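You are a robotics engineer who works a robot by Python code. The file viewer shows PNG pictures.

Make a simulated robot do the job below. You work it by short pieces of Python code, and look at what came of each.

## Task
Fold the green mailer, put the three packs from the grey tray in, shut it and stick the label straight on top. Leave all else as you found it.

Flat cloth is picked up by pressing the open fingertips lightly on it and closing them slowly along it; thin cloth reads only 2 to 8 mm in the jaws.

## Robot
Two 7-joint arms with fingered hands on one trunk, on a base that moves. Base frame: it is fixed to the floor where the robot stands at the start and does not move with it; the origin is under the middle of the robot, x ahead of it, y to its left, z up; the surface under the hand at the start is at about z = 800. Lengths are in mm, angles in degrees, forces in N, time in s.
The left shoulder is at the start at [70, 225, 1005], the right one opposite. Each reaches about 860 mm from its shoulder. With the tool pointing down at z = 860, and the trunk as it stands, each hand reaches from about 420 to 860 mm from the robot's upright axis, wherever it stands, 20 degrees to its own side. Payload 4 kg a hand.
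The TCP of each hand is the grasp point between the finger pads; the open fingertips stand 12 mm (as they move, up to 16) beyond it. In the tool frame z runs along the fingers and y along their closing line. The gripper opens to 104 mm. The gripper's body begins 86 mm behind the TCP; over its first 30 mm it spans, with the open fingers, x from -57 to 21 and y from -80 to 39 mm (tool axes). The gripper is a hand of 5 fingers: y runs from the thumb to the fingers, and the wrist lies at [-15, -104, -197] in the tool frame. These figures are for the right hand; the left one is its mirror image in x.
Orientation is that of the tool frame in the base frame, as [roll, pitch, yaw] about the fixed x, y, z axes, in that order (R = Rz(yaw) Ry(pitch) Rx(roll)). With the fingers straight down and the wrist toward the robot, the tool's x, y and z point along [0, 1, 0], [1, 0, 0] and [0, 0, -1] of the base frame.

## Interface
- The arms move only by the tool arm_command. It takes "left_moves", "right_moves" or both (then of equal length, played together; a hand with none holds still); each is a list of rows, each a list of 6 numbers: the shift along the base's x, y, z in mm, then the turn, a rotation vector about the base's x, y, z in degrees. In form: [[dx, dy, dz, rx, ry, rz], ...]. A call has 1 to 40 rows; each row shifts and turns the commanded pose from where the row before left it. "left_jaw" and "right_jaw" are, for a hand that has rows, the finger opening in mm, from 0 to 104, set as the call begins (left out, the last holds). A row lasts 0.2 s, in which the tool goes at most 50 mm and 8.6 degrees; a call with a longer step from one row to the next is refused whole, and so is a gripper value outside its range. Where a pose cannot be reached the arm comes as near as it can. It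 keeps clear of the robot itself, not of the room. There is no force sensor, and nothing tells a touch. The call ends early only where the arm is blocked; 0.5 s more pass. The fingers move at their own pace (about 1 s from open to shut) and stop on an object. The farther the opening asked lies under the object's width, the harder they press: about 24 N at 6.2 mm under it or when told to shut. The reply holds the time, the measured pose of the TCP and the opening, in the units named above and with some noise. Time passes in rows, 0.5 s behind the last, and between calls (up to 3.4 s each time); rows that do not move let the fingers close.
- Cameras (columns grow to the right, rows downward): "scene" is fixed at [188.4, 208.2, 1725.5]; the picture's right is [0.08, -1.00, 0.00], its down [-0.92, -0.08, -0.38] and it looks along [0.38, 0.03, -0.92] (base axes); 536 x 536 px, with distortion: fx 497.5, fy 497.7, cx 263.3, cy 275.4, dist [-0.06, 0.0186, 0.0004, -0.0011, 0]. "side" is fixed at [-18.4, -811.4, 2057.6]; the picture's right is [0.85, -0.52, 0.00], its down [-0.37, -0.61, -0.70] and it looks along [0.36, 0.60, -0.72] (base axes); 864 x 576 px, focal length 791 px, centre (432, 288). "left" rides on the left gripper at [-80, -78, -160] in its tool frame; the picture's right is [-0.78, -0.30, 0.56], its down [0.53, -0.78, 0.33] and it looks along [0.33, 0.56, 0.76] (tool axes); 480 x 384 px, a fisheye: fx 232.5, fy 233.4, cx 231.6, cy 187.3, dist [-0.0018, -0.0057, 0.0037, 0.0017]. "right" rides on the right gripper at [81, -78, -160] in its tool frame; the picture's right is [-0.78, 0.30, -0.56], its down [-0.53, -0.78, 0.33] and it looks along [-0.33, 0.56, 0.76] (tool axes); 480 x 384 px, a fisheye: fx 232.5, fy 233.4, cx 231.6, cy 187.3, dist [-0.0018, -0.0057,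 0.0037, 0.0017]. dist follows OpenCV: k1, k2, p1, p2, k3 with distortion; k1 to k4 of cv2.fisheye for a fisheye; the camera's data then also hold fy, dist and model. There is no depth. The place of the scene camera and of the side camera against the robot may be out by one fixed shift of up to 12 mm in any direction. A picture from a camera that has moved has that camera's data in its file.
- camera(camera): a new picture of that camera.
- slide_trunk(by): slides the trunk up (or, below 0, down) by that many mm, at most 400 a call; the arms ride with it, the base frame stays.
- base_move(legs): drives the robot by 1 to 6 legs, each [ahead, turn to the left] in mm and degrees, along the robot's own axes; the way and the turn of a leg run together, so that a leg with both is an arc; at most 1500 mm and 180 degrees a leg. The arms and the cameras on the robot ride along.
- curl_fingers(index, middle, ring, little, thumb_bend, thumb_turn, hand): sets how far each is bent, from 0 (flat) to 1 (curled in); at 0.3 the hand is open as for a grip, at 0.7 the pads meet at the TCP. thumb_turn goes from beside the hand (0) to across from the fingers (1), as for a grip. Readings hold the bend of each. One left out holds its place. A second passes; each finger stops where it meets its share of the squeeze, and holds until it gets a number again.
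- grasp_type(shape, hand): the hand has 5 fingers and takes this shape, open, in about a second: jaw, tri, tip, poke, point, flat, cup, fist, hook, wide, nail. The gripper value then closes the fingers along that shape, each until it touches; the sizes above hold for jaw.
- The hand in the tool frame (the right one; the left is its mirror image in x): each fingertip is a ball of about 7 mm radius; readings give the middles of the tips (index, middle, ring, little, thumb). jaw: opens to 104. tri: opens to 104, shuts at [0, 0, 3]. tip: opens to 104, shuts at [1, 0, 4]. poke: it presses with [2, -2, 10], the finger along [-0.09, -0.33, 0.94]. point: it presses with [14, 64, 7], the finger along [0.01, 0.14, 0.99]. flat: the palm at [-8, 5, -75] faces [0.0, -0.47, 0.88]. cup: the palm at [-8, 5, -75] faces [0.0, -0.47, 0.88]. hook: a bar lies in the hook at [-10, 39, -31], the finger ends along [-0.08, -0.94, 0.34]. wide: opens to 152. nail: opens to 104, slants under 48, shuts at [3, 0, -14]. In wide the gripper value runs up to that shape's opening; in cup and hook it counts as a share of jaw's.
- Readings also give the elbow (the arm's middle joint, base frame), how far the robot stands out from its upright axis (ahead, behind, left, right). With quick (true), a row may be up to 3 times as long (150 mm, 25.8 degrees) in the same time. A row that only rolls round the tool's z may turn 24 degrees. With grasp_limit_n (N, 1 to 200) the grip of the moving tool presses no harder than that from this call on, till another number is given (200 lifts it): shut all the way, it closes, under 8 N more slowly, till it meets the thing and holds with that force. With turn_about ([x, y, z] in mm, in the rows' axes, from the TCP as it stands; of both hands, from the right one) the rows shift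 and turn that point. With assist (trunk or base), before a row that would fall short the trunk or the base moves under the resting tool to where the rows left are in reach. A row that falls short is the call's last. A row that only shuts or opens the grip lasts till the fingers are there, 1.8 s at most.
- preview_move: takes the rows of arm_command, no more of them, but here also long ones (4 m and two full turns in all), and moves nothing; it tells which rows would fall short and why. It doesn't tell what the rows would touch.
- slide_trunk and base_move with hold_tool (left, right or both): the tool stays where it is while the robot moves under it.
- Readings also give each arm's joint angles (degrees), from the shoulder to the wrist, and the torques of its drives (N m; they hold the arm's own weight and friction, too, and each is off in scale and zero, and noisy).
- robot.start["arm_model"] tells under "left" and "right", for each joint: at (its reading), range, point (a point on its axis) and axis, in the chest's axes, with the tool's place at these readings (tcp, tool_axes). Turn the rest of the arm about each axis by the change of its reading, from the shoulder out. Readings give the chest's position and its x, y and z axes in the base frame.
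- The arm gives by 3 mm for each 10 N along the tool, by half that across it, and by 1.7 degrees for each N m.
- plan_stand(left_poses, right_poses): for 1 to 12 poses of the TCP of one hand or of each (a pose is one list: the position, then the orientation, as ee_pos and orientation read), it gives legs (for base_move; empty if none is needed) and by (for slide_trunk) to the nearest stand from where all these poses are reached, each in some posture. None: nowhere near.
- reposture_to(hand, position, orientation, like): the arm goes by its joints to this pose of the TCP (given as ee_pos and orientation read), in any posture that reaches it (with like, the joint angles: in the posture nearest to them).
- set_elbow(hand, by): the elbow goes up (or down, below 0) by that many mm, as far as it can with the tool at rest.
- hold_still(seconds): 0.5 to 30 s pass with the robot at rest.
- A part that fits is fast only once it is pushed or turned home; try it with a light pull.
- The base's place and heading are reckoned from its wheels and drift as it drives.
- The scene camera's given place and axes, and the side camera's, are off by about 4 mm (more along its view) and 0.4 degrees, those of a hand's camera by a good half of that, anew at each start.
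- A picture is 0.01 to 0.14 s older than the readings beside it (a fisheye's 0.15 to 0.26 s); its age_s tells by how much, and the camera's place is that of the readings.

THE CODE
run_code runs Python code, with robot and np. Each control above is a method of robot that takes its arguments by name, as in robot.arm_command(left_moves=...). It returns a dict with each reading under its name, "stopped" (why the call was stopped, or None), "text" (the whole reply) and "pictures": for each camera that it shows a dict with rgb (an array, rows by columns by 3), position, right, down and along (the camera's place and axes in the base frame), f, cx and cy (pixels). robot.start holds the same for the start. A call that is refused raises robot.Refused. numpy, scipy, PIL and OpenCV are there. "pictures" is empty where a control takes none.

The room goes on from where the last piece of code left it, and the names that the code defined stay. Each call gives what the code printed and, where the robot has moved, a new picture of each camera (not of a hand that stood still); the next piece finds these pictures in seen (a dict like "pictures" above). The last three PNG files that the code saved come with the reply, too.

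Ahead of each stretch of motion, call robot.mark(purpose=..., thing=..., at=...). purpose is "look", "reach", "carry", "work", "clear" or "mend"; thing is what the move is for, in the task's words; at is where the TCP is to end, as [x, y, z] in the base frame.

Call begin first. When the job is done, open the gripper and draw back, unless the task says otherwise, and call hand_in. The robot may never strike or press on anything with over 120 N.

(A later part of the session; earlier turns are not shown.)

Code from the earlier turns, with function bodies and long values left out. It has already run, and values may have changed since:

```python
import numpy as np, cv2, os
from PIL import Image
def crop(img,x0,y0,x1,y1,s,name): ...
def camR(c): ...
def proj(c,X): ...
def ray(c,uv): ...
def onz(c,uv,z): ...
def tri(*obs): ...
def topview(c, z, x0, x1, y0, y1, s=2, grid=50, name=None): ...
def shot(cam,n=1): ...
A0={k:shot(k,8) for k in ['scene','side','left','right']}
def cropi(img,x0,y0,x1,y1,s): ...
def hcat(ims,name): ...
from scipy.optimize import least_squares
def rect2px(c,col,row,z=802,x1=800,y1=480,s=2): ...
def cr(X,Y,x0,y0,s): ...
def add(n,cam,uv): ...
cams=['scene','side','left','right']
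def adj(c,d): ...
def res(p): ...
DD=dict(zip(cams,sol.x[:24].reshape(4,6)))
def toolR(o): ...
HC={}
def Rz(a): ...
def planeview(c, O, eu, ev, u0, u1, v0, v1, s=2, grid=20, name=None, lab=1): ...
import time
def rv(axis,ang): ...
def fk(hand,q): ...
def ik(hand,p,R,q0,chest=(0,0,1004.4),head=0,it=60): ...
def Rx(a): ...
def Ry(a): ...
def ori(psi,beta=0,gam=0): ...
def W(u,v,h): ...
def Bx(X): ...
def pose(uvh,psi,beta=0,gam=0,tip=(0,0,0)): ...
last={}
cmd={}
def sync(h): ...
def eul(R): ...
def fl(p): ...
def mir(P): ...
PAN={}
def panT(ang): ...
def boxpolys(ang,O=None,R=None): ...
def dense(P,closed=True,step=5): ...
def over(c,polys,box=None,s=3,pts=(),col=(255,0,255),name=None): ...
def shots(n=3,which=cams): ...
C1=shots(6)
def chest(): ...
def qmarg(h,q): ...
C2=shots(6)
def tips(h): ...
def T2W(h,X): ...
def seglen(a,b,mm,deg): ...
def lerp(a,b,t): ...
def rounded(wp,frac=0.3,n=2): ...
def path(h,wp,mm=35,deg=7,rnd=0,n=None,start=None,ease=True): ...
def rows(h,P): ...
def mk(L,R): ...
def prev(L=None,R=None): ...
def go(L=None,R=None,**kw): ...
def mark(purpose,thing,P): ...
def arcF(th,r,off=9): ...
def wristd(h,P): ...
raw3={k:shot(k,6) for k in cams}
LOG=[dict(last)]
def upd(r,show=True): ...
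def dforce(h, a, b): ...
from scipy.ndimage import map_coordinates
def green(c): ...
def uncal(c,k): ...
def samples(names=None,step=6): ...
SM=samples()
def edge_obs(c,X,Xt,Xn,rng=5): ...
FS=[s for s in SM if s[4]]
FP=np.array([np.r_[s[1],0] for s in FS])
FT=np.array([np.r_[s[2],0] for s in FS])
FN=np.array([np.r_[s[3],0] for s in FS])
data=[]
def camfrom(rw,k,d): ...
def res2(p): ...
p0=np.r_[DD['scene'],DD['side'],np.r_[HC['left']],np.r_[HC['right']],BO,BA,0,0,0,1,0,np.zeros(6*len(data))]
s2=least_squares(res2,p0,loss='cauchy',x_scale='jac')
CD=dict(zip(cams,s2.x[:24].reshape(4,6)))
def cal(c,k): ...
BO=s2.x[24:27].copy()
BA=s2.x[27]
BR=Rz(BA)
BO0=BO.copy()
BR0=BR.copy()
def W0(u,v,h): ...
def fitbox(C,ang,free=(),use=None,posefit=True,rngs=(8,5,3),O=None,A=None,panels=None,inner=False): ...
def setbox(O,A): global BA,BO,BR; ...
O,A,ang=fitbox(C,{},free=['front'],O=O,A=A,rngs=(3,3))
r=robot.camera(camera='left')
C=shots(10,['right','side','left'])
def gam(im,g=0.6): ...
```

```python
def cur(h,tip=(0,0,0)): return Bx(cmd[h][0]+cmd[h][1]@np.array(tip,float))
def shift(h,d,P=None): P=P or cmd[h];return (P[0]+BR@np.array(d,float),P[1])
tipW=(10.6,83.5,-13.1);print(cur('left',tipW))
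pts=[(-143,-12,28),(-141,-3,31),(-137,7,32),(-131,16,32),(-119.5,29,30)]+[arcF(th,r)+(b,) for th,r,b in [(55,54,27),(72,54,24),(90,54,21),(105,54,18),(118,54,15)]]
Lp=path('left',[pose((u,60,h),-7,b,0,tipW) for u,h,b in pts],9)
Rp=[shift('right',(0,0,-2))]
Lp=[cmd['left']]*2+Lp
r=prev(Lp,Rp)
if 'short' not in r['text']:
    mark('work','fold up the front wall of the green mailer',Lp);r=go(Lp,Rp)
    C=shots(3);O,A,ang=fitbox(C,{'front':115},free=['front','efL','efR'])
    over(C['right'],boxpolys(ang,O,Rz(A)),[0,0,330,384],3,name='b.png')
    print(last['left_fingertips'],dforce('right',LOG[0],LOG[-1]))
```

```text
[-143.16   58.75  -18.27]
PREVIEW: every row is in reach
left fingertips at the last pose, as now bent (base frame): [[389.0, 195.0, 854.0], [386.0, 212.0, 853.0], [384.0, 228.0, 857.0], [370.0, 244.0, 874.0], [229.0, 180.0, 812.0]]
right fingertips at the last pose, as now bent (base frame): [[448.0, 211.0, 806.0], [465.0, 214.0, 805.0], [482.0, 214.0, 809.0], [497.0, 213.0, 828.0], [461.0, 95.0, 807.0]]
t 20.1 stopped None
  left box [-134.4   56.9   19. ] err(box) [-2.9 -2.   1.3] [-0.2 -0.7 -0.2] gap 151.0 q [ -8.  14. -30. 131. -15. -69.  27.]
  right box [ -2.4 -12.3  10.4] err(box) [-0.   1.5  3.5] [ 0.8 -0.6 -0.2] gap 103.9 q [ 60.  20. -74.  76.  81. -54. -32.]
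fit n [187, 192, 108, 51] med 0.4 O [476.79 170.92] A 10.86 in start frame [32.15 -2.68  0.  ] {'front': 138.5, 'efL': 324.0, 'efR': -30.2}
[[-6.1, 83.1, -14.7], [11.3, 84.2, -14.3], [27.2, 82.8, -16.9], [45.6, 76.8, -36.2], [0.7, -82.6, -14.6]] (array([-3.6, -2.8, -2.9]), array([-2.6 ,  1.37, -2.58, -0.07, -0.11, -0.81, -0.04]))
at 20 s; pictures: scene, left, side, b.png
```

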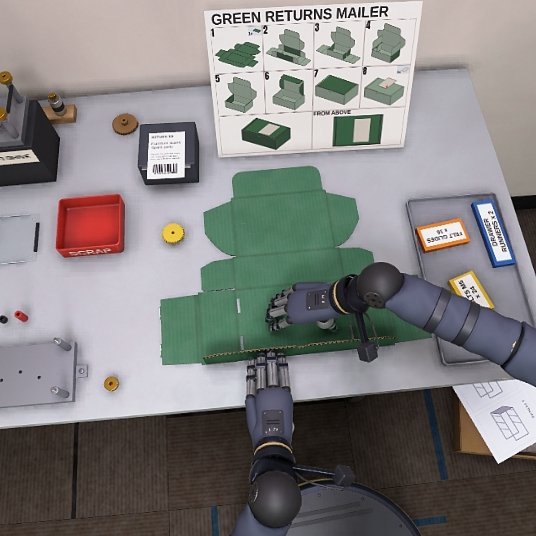

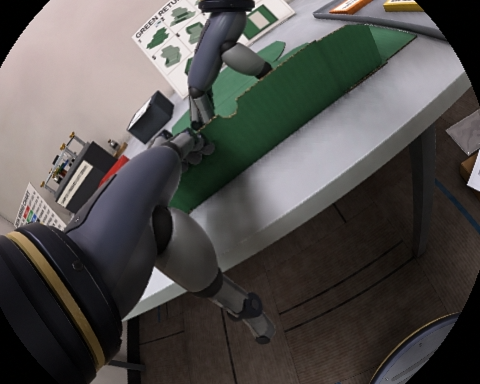

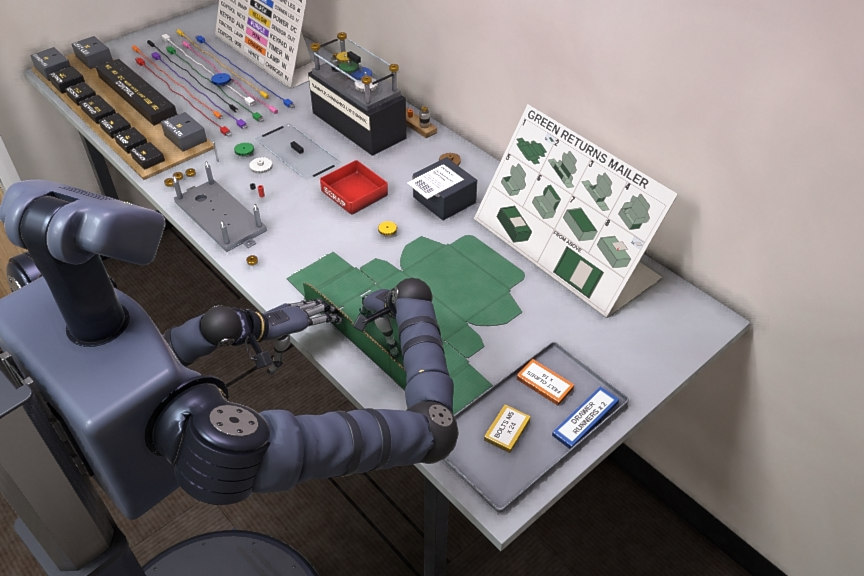

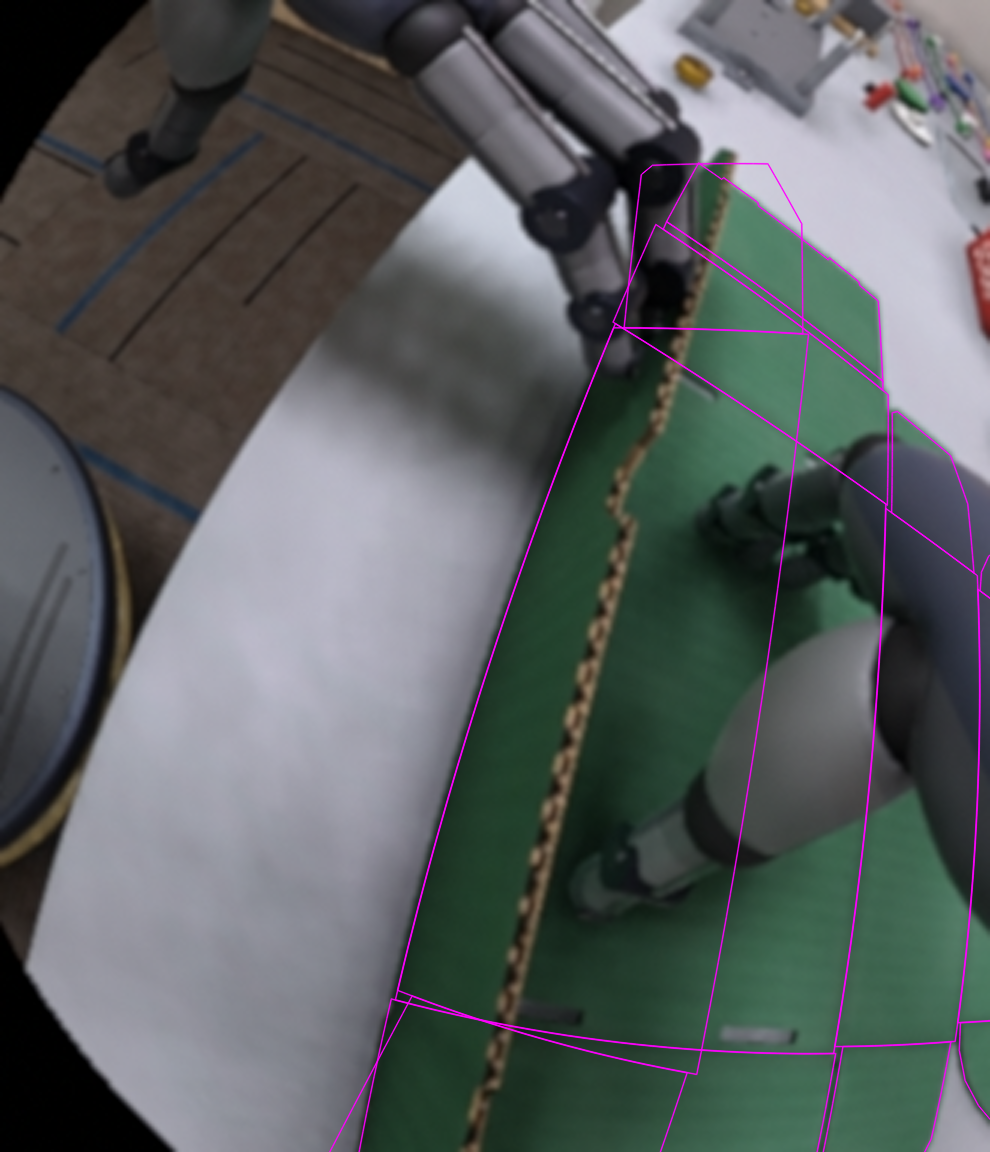

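```python
from scipy.optimize import minimize
MASK={}
for n in PAN:
    m=np.zeros((520,560),np.uint8);cv2.fillPoly(m,[np.round(np.array([(v+280,u+160) for u,v in PAN[n][3]])).astype(np.int32)],1);MASK[n]=cv2.erode(m,np.ones((3,3),np.uint8))
HINGED=lambda s:any(cv2.pointPolygonTest(np.array(PAN[m][3],np.float32),tuple(map(float,s[1]+s[3]*.6)),False)>=0 for m in PAN if m!=s[0])
ES=[s for s in samples(step=5) if not HINGED(s)]
En=np.array([s[0] for s in ES]);EP=np.array([np.r_[s[1]*1.0035,-.6] for s in ES]);EI={n:np.where(En==n)[0] for n in PAN}
def feat(c,up=3):
    a=cv2.resize(c['rgb'],None,fx=up,fy=up,interpolation=cv2.INTER_CUBIC).astype(float)
    g=(a[...,1]-(a[...,0]+a[...,2])/2)/(a.mean(2)+25);G=((g>0.15)&(a[...,1]>a[...,0]+6)).astype(np.uint8)
    G=cv2.morphologyEx(G,cv2.MORPH_OPEN,np.ones((3,3),np.uint8))
    bd=G-cv2.erode(G,np.ones((3,3),np.uint8))
    near=cv2.dilate(G,np.ones((4*up+1,4*up+1),np.uint8))
    rg=(a[...,0]-a[...,1])/(a.mean(2)+25);rgs=cv2.GaussianBlur(rg,(0,0),up*.6)
    ridge=(rgs-cv2.medianBlur(np.clip(rgs*200+128,0,255).astype(np.uint8),6*up+1)/200.+128/200.>0.09)&(near>0)&(a[...,0]>a[...,2]-8)
    E=(bd>0)|ridge
    return cv2.distanceTransform((~E).astype(np.uint8),cv2.DIST_L2,3)/up,up
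def geom(st):
    Rb=Rz(st['A'])@Ry(-st.get('pitch',0))@Rx(st.get('roll',0));O=np.array([st['x'],st['y'],st['z']])
    T=panT(st);return {n:(Rb@T[n][0],Rb@T[n][1]+O) for n in T}
def stpolys(st):
    G=geom(st);return {n:np.c_[np.array(PAN[n][3],float)*1.0035,np.zeros(len(PAN[n][3]))]@G[n][0].T+G[n][1] for n in PAN}
def visible(G,X,own,cp):
    vis=np.ones(len(X),bool);D=cp-X;L=np.linalg.norm(D,axis=1)
    for n,(R,t) in G.items():
        a=(X-t)@R;d=D@R;s=-a[:,2]/(d[:,2]+1e-12);ok=(s*L>3)&(s<1)&(own!=n)
        if not ok.any(): continue
        q=a[ok,:2]+s[ok,None]*d[ok,:2];iu=np.clip(np.round(q[:,0]+160),0,519).astype(int);iv=np.clip(np.round(q[:,1]+280),0,559).astype(int)
        vis[np.where(ok)[0][MASK[n][iu,iv]>0]]=False
    return vis
def score(st,C,F,tr=2.5,sub=None):
    G=geom(st);X=np.zeros_like(EP)
    for n,i in EI.items():
        if len(i): X[i]=EP[i]@G[n][0].T+G[n][1]
    own=En
    if sub is not None: X=X[sub];own=En[sub]
    tot=0
    for k,c in C.items():
        dt,up=F[k];uv=(proj(c,X)+.5)*up-.5;v=visible(G,X,own,c['position'])
        d=map_coordinates(dt,[uv[:,1],uv[:,0]],order=1,cval=99)
        tot+=np.where(v,np.minimum(d,tr)/tr-.75,0).sum()
    return tot
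def desc(n): return [n]+[x for m in PAN if PAN[m][0]==n for x in desc(m)]
def fitst(C,st,free,wide=25,pose=True,extra=()):
    F={k:feat(c) for k,c in C.items()};st=dict(st)
    ps=(['x','y','A'] if pose else [])+list(extra)
    def opt(keys,tr,step):
        x0=np.array([st.get(k,0) for k in keys],float);sc=np.array([1 if k in 'xyz' else (.3 if k=='A' else 1) for k in keys])
        f=lambda x:score({**st,**dict(zip(keys,x0+x*sc))},C,F,tr)
        s=minimize(f,np.zeros(len(keys)),method='Nelder-Mead',options=dict(initial_simplex=np.r_[np.zeros((1,len(keys))),np.eye(len(keys))*step],xatol=.1,fatol=.05,maxfev=60*len(keys)))
        st.update(zip(keys,x0+s.x*sc))
    if ps: opt(ps,6,4)
    for rep,w in enumerate([wide,6]):
        for n in free:
            nm=n if isinstance(n,tuple) else (n,)
            sub=np.concatenate([EI[m] for m in desc(nm[0])]);a0=st.get(nm[0],0);gr=a0+np.arange(-w,w+.1,1.5 if rep==0 else .5)
            sc=[score({**st,**{m:a for m in nm}},C,F,3 if rep==0 else 2,sub) for a in gr]
            for m in nm: st[m]=gr[int(np.argmin(sc))]
        if ps: opt(ps,2.5,1.5)
    print({k:round(float(v),1) for k,v in st.items()},'start-frame',((np.array([st['x'],st['y'],st['z']])-BO0)@BR0).round(1))
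    return st
def overst(c,st,box=None,s=3,pts=(),name=None,pad=12):
    G=geom(st);P=stpolys(st);H,Wd=c['rgb'].shape[:2]
    if box is None:
        uv=proj(c,np.vstack([dense(p) for p in P.values()]));box=[max(0,int(uv[:,0].min()-pad)),max(0,int(uv[:,1].min()-pad)),min(Wd,int(uv[:,0].max()+pad)),min(H,int(uv[:,1].max()+pad))]
    if s is None: s=min(900/(box[2]-box[0]),900/(box[3]-box[1]))
    im=np.ascontiguousarray(cropi(c['rgb'],*box,s));f=lambda X:((proj(c,X)-np.array(box[:2])+.5)*s-.5)
    for n,p in P.items():
        X=dense(p,step=3);v=visible(G,X,np.array([n]*len(X)),c['position'])
        for q in f(X[v]) if v.any() else []: cv2.circle(im,(int(round(q[0])),int(round(q[1]))),1,(255,0,255),-1)
    for X in pts: cv2.circle(im,tuple(int(round(a)) for a in f(X)[0]),4,(255,255,0),1)
    if name: Image.fromarray(im).save(name)
    return im
def show(C,st):
    tp=list(tips('left'))+list(tips('right'))
    hcat([overst(C[k],st,None,None,tp) for k in ['scene','side']],'a.png');hcat([overst(C[k],st,None,None,tp) for k in ['left','right']],'b.png')
def usest(st): setbox([st['x'],st['y'],BO0[2]],st['A'])
t=time.time();ST=fitst(C,dict(x=O[0],y=O[1],z=O[2],A=A,front=95),['front','efL','efR']);print(time.time()-t);show(C,ST);usest(ST)
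print([Bx(t) for t in tips('left')],[Bx(t) for t in tips('right')])
```

```text
{'x': 476.3, 'y': 170.4, 'z': 802.4, 'A': 11.0, 'front': 92.0, 'efL': -0.5, 'efR': -1.5} start-frame [31.5 -3.1  0. ]
3.273932695388794
[array([-82.2 ,  38.78,  55.63]), array([-79.91,  56.07,  55.52]), array([-80.94,  72.07,  57.61]), array([-90.73,  91.17,  74.54]), array([-240.93,   55.74,   10.69])] [array([-19.23,  47.3 ,   8.26]), array([-2.53, 45.35,  6.79]), array([14.91, 43.29, 12.01]), array([27.96, 38.49, 30.16]), array([-29.62, -70.07,   7.15])]
at 20 s; pictures: a.png, b.png
```

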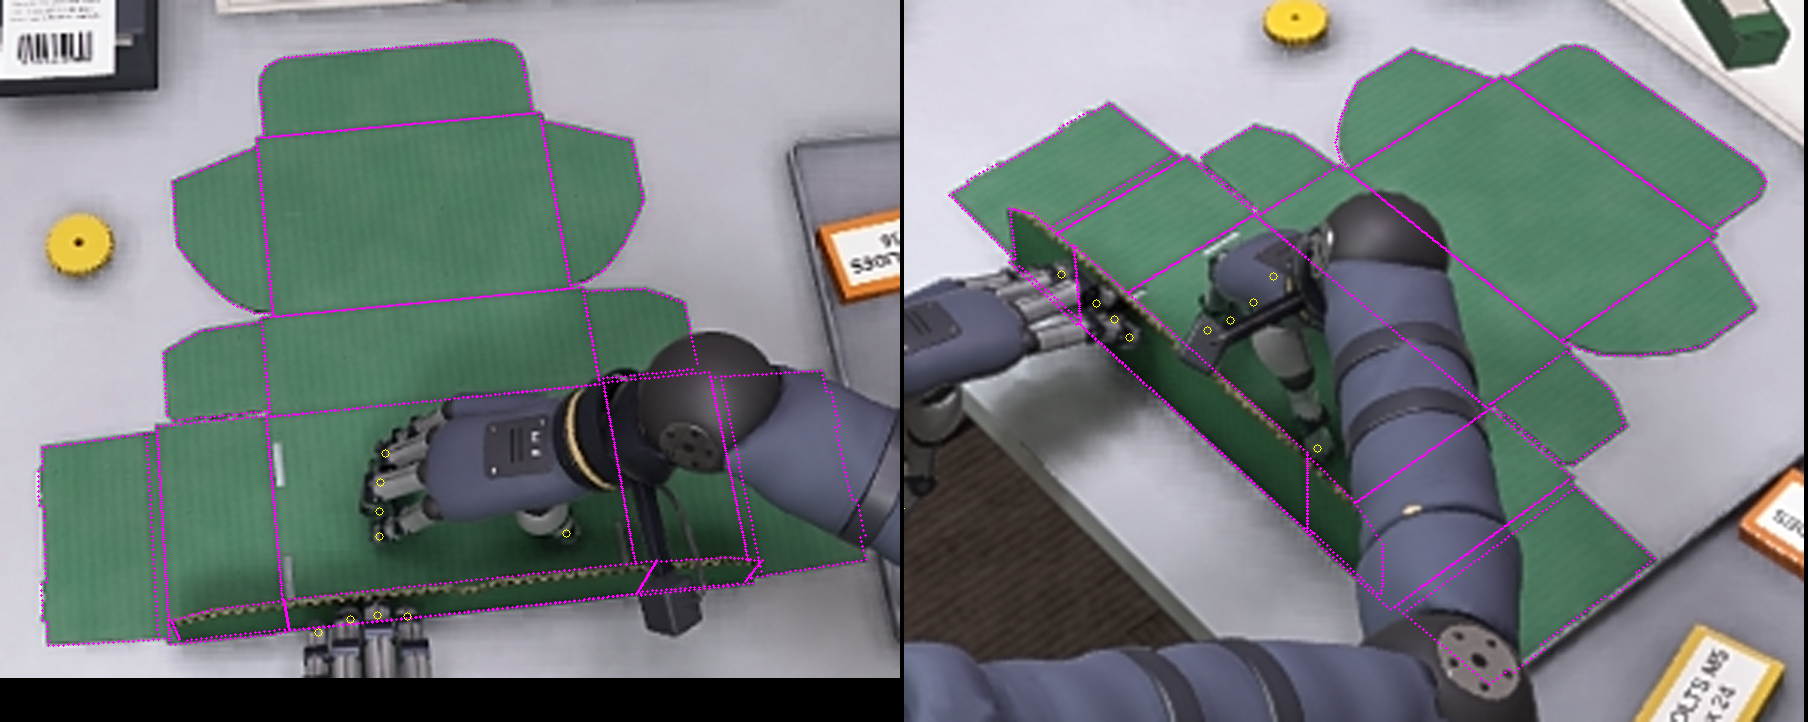

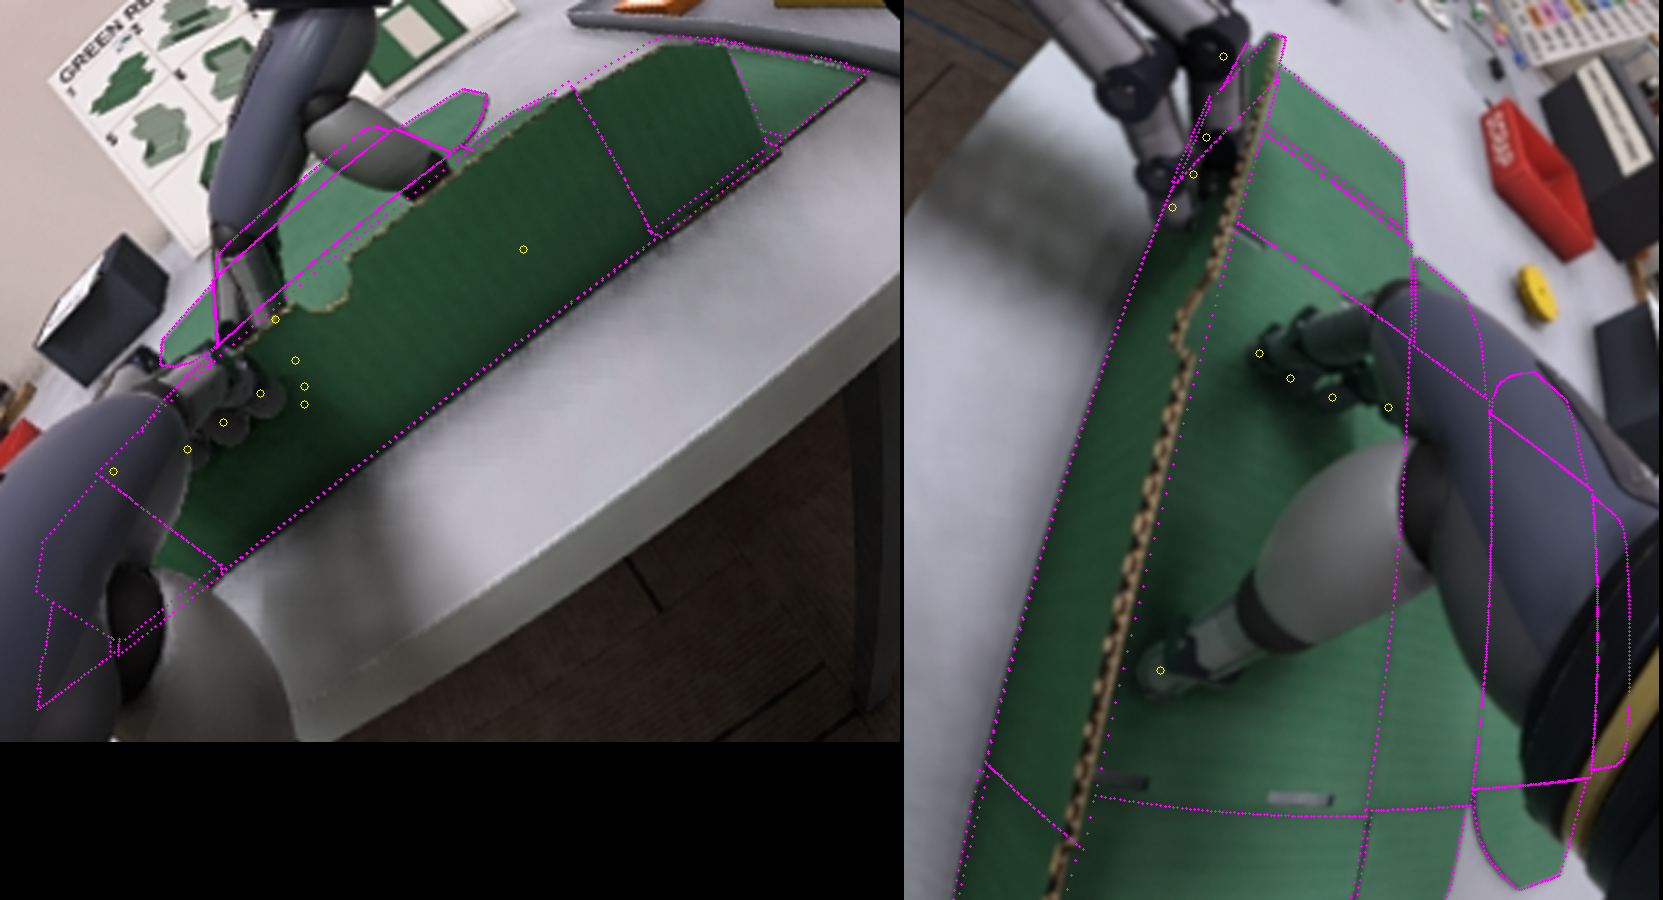

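```python
print(cur('left',tipW),last['left_joint torques'])
Lp=path('left',[pose((-92,56,58),-4,13,0,tipW),pose((-100,54,78),-3,9,0,tipW),pose((-88,50,100),-2,4,0,tipW)],14,5,0.3)
mark('reach','front wall of the green mailer',Lp);r=go(Lp)
print(dforce('left',LOG[-2],LOG[-1]),dforce('right',LOG[-2],LOG[-1]))
C=shots(3);ST=fitst(C,{**ST,'front':60},['front','efL','efR'],wide=45);show(C,ST);usest(ST)
```

```text
[-77.16  57.68  51.9 ] [5.74, 0.41, 2.69, 7.84, -0.38, 1.37, 0.05]
t 22.0 stopped None
  left box [-172.2   41.2   80.8] err(box) [-1.5 -1.1 -0.3] [ 0.2 -0.1 -0.2] gap 151.0 q [   8.   10.  -34.  136.   -7. -101.   28.]
  right box [-21.7 -11.3  10. ] err(box) [-0.2  1.5  3.1] [ 0.9 -0.4  0. ] gap 103.0 q [ 60.  20. -74.  76.  81. -54. -33.]
(array([ 5.2, -1. , -2.8]), array([ 1.03, -0.43,  0.52, -1.5 ,  0.05, -0.41, -0.01])) (array([ 1.6,  0.7, -0.5]), array([ 0.38, -0.02,  0.29, -0.51, -0.16,  0.09,  0.01]))
{'x': 476.3, 'y': 170.4, 'z': 802.4, 'A': 10.9, 'front': 46.0, 'efL': -1.5, 'efR': 0.5} start-frame [31.6 -3.   0. ]
at 22 s; pictures: scene, left, side, a.png, b.png
```

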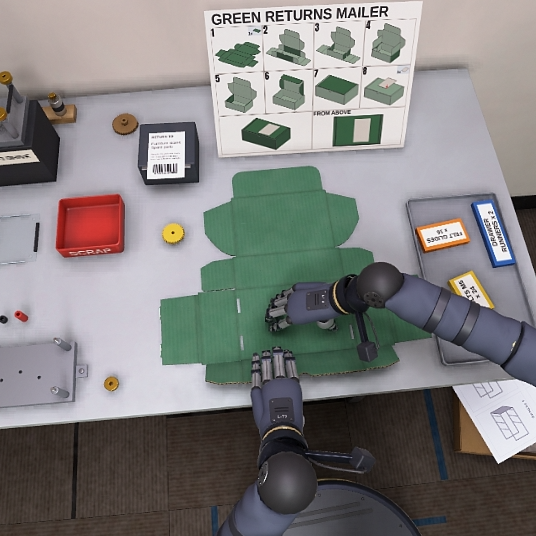

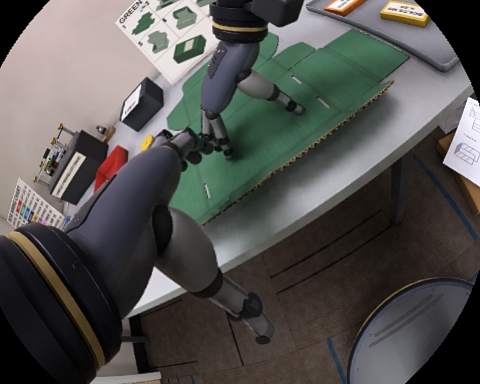

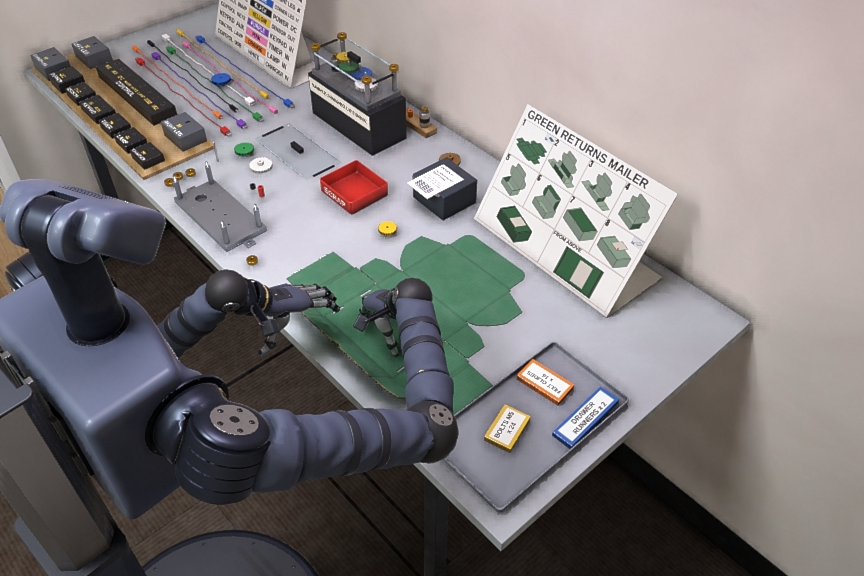

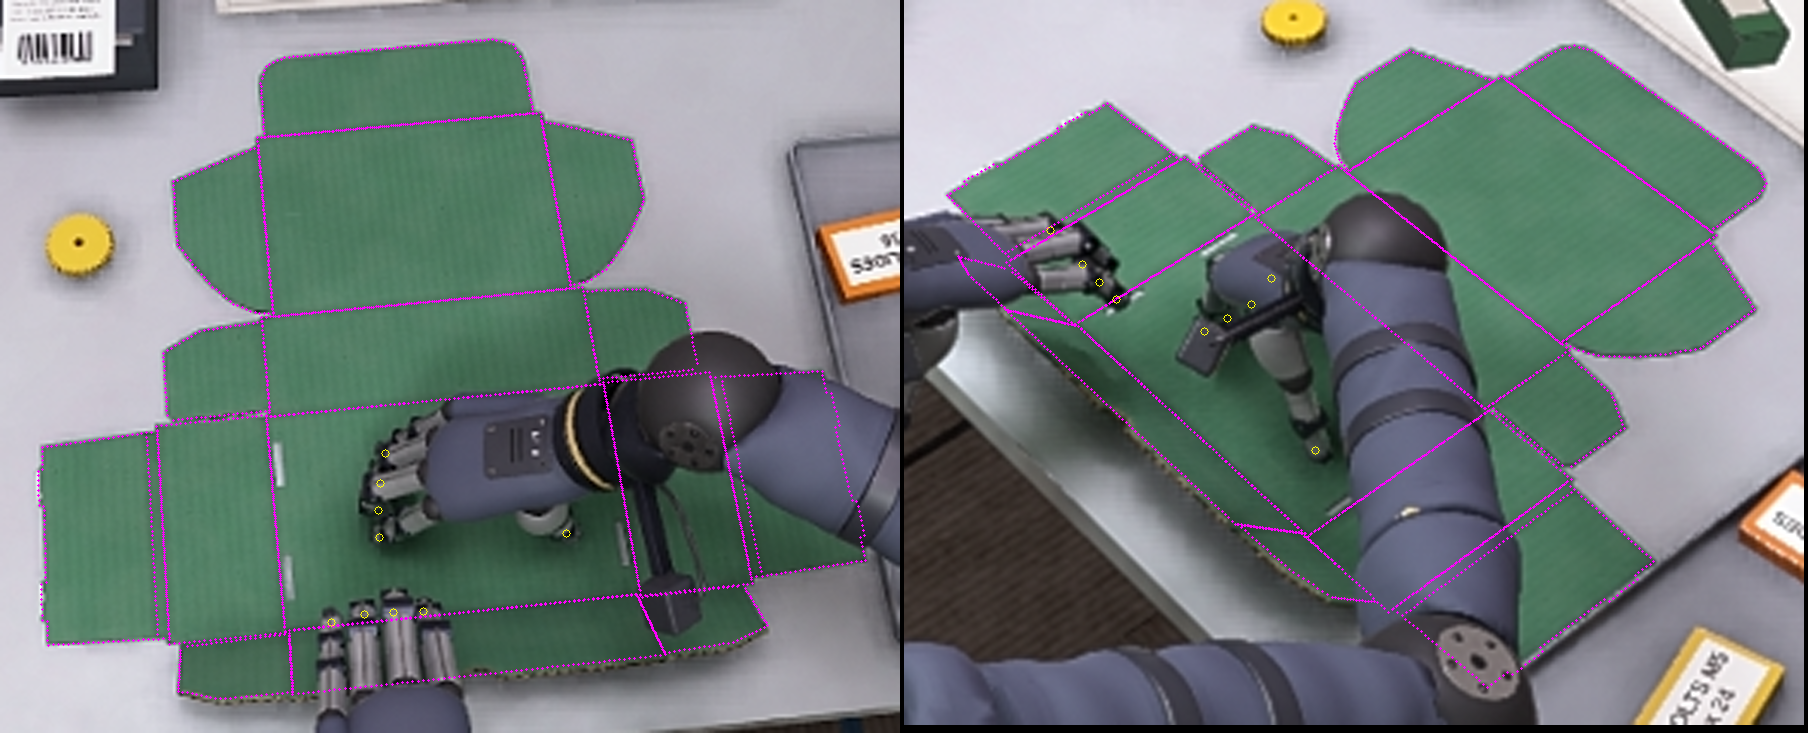

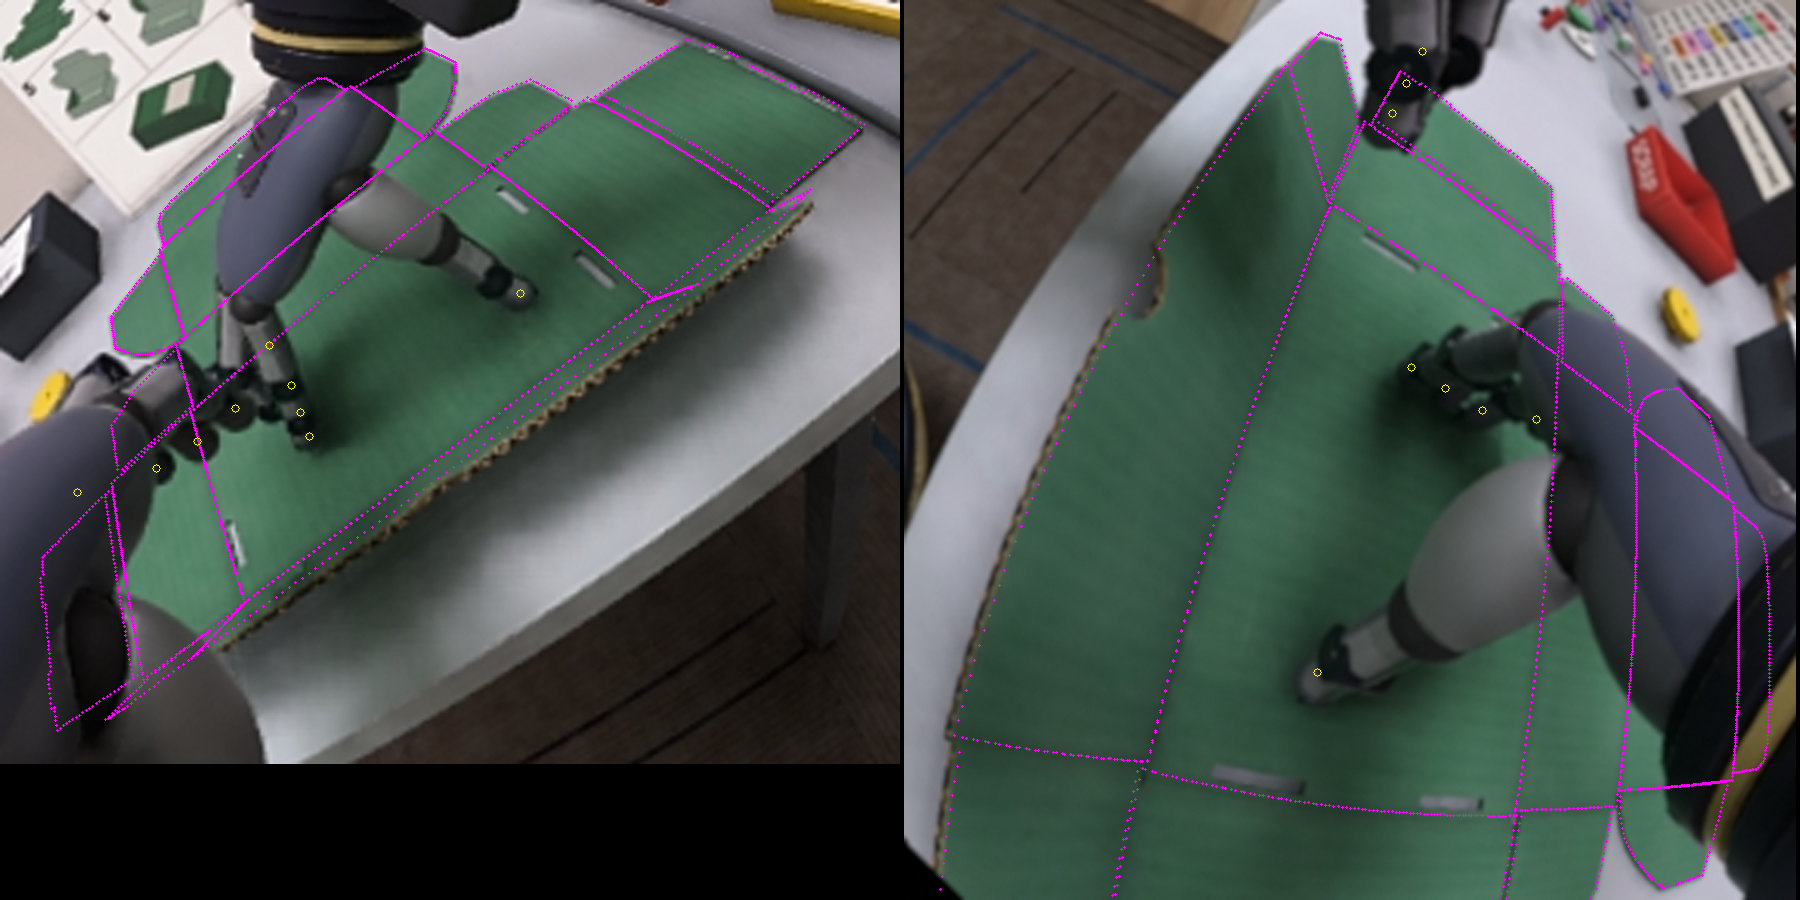

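```python
def dforce(h,a,b,pt=(0,0,0)):
    q=b[h+'_joint angles'];pp,RR,pts,axs=fk(h,q);Rc=Rz(b['robot x, y, heading'][2]);pp=pp+RR@np.array(pt,float)
    J=np.cross(axs,pp-pts)/1000;dt=np.array(b[h+'_joint torques'])-np.array(a[h+'_joint torques']);w=np.array([1,1,1,1.5,3,3,3])
    F=np.linalg.lstsq(J*w[:,None],dt*w,rcond=None)[0];return np.round((Rc@F)@BR,1),np.round(dt,2)
print(dforce('right',LOG[0],LOG[-2],(-11,59,11)),dforce('right',LOG[0],LOG[-1],(-11,59,11)),cur('right'))
Rp=path('right',[shift('right',(0,0,11)),pose((18,-11,18),86)],12,rnd=.3);Rp+=path('right',[pose((18,-11,1),86)],6,start=Rp[-1])
Lp=path('left',[pose((-135,45,72),-3,14,0,tipW),pose((-150,40,40),-3,22,0,tipW),pose((-132,40,27),-3,24,0,tipW)],18,5,.3,n=len(Rp))
mark('reach','front wall of the green mailer',Lp);r=go(Lp,Rp)
print(last['right_fingertips'],dforce('right',LOG[0],LOG[-1],(-5,30,11)))
C=shots(2);ST=fitst(C,ST,['front'],wide=15);usest(ST)
```

```text
(array([-1.9, -1.3, -3.4]), array([-2.6 ,  1.37, -2.58, -0.07, -0.11, -0.81, -0.04])) (array([-0.9, -1.1, -3.6]), array([-2.22,  1.35, -2.29, -0.58, -0.27, -0.72, -0.03])) [-21.54 -12.94   6.88]
t 25.0 stopped None
  left box [-205.5   32.5  -18.4] err(box) [-2.1 -0.6  0.5] [-0.  -0.3 -0.3] gap 151.0 q [-17.  23. -42. 128. -38. -55.  50.]
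  right box [ 18.7 -10.   10.8] err(box) [0.7 1.  9.8] [ 1.5 -0.5  0. ] gap 98.8 q [ 63.  15. -72.  61.  90. -57. -48.]
[[5.6, 58.4, 3.0], [-11.3, 57.8, 4.0], [-28.8, 59.1, -0.5], [-42.5, 56.4, -18.6], [0.0, -60.3, 0.7]] (array([  0.7,   1.7, -11.4]), array([-5.56,  0.96, -4.81, -1.72, -0.86, -0.56, -0.03]))
{'x': 476.4, 'y': 170.8, 'z': 802.4, 'A': 10.9, 'front': 46.0, 'efL': -1.5, 'efR': 0.5} start-frame [31.8 -2.7  0. ]
at 25 s; pictures: scene, right, left, side
```

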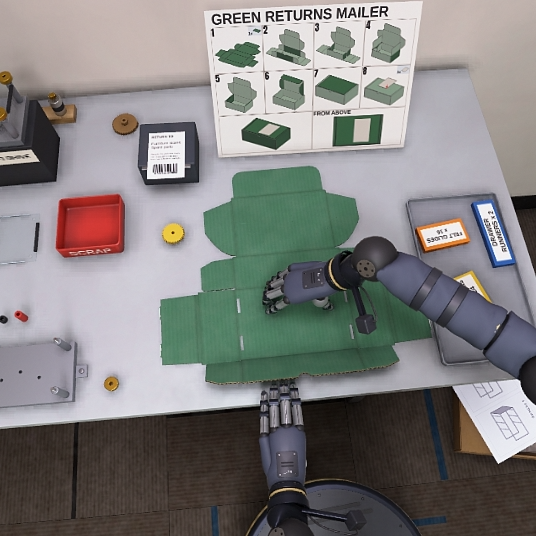

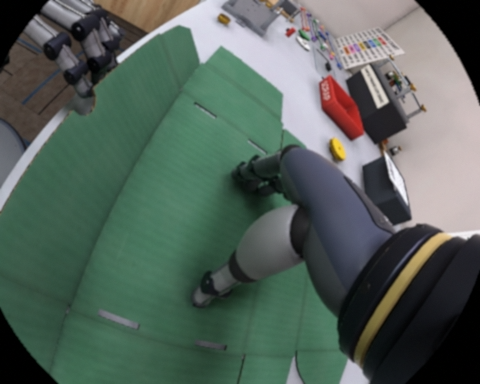

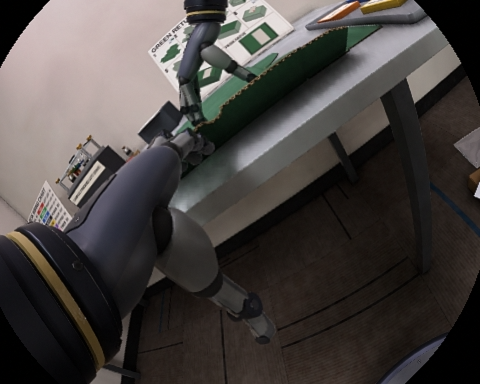

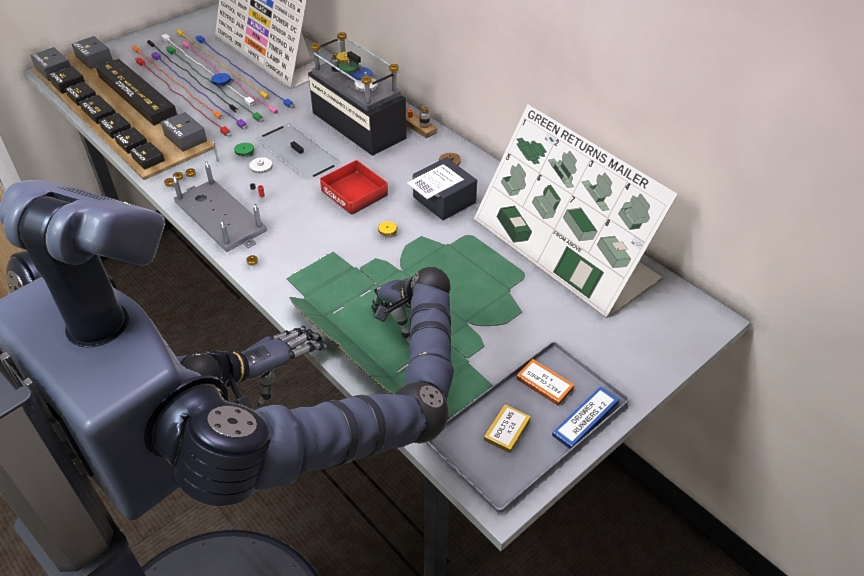

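```python
Rp=path('right',[shift('right',(0,0,-5))],3)
pts=[arcF(th,r)+(b,) for th,r,b in [(45,55,24),(60,56,24),(75,57,23),(90,57,21),(101,57,19),(112,57,17)]]
Lp=path('left',[pose((u+2,40,h-2),-3,b,0,tipW) for u,h,b in pts],10)
mark('work','fold up the front wall of the green mailer',Lp);r=go(Lp,Rp)
print(last['right_fingertips'],dforce('right',LOG[0],LOG[-1],(-5,30,11)),dforce('left',LOG[2],LOG[-1],tipW))
C=shots(2);ST=fitst(C,{**ST,'front':105},['front'],wide=20);usest(ST);print([Bx(t) for t in tips('left')])
```

```text
t 27.5 stopped None
  left box [-135.6   32.    18.4] err(box) [-3.2 -1.4  1.1] [ 0.3 -0.5  0. ] gap 151.1 q [  1.  18. -39. 126. -17. -71.  38.]
  right box [19.4 -9.3 10. ] err(box) [ 1.6  2.  14. ] [ 1.5 -0.7 -0.2] gap 103.9 q [ 62.  14. -72.  60.  89. -56. -48.]
[[5.6, 58.4, 3.0], [-10.9, 61.1, 3.1], [-28.8, 59.1, -0.5], [-42.5, 56.4, -18.6], [0.0, -60.3, 0.7]] (array([ -0.4,   3.7, -17.5]), array([-9.18,  0.05, -7.02, -2.3 , -0.9 , -1.06, -0.08])) (array([5.5, 1. , 0.3]), array([ 2.22, -0.52,  2.4 , -0.11, -0.49,  0.17, -0.05]))
{'x': 477.0, 'y': 172.8, 'z': 802.4, 'A': 10.6, 'front': 111.5, 'efL': -1.5, 'efR': 0.5} start-frame [32.8 -0.9  0. ]
[array([-62.27,  19.56,  57.36]), array([-61.29,  36.44,  57.19]), array([-61.3 ,  52.75,  59.03]), array([-72.32,  71.69,  76.24]), array([-219.77,   33.98,    7.47])]
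at 28 s; pictures: scene, right, left, side
```

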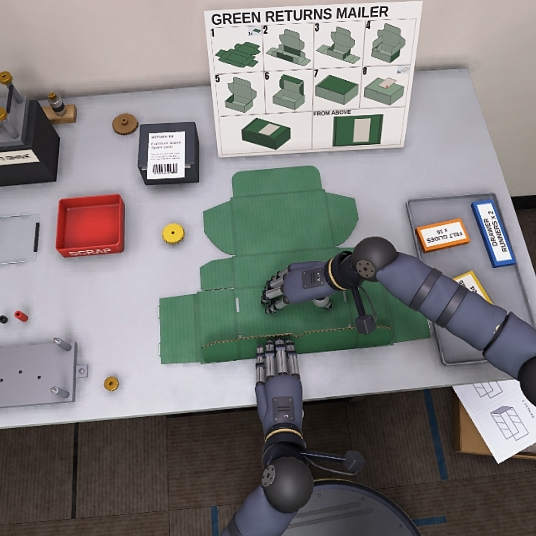

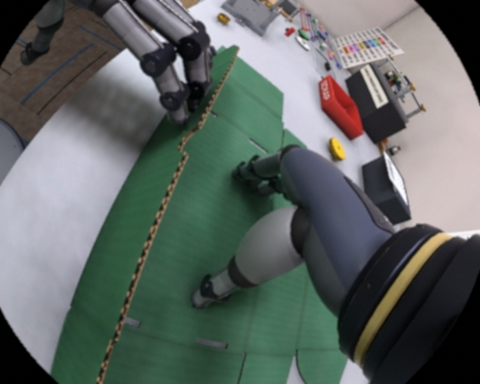

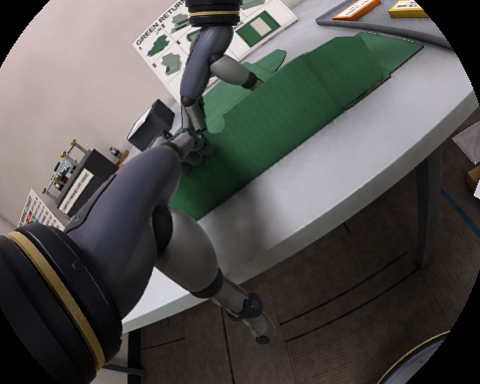

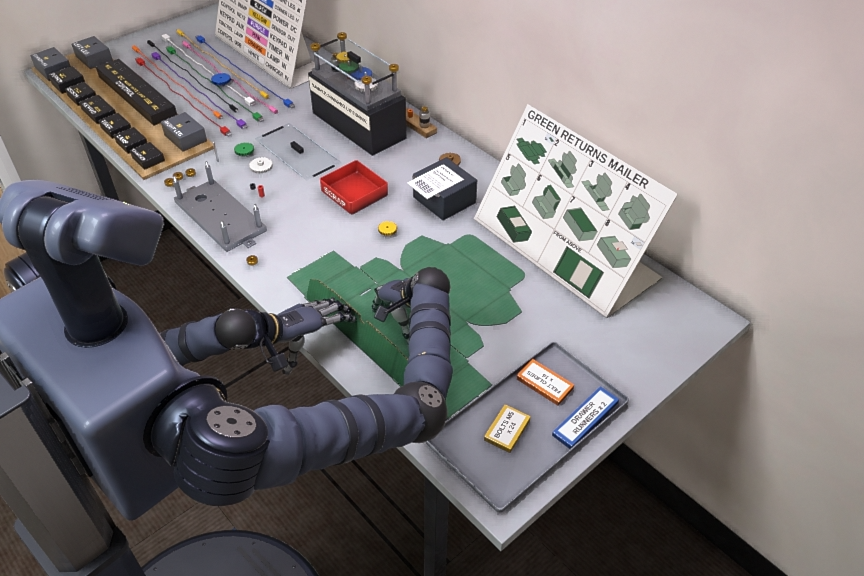

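```python
pts=[arcF(th,r)+(b,) for th,r,b in [(122,56,14),(133,55,11),(142,54,8)]]
Lp=path('left',[pose((u+3,38,h-2),-3,b,0,tipW) for u,h,b in pts],9)
mark('work','fold up the front wall of the green mailer',Lp);r=go(Lp)
C=shots(2);ST=fitst(C,{**ST,'front':138},['front'],wide=12);usest(ST);print([Bx(t) for t in tips('left')],dforce('left',LOG[2],LOG[-1],tipW))
Lp=path('left',[pose((-48,40,58),-3,8,0,tipW),pose((-66,42,80),-3,6,0,tipW),pose((-62,44,102),-3,4,0,tipW)],16,5,.3)
mark('reach','front wall of the green mailer',Lp);r=go(Lp)
C=shots(3);ST=fitst(C,{**ST,'front':85},['front','efL','efR'],wide=30);show(C,ST);usest(ST)
```

```text
t 28.9 stopped None
  left box [-116.5   30.4   18.2] err(box) [-4.2 -1.3  4.4] [-0.1 -1.  -0.1] gap 151.1 q [  9.  15. -36. 121.  -6. -80.  33.]
  right box [ 18.6 -10.7  10.8] err(box) [ 1.6  2.4 14.8] [ 1.7 -0.8 -0.2] gap 98.8 q [ 62.  14. -72.  60.  89. -56. -48.]
{'x': 477.5, 'y': 172.7, 'z': 802.4, 'A': 10.7, 'front': 137.5, 'efL': -1.5, 'efR': 0.5} start-frame [33.3 -1.1  0. ]
[array([-37.59,  20.28,  45.7 ]), array([-37.72,  37.01,  43.51]), array([-35.37,  54.11,  47.57]), array([-44.25,  72.44,  65.95]), array([-200.59,   36.3 ,   19.68])] (array([ 8. ,  0.8, -4. ]), array([ 1.95,  0.1 ,  1.65, -2.3 , -0.35, -0.22,  0.03]))
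t 31.4 stopped None
  left box [-148.    36.1   82.8] err(box) [-3.1 -1.6 -0.3] [ 0.1 -0.3 -0.2] gap 151.0 q [  14.   13.  -34.  131.   -1. -100.   30.]
  right box [17.8 -9.8 10.1] err(box) [ 1.3  3.2 14.1] [ 1.6 -0.7 -0.2] gap 94.7 q [ 63.  14. -72.  60.  89. -56. -48.]
{'x': 477.5, 'y': 172.6, 'z': 802.4, 'A': 10.7, 'front': 70.5, 'efL': 0.0, 'efR': -2.0} start-frame [33.3 -1.3  0. ]
at 33 s; pictures: scene, right, left, side, a.png, b.png
```

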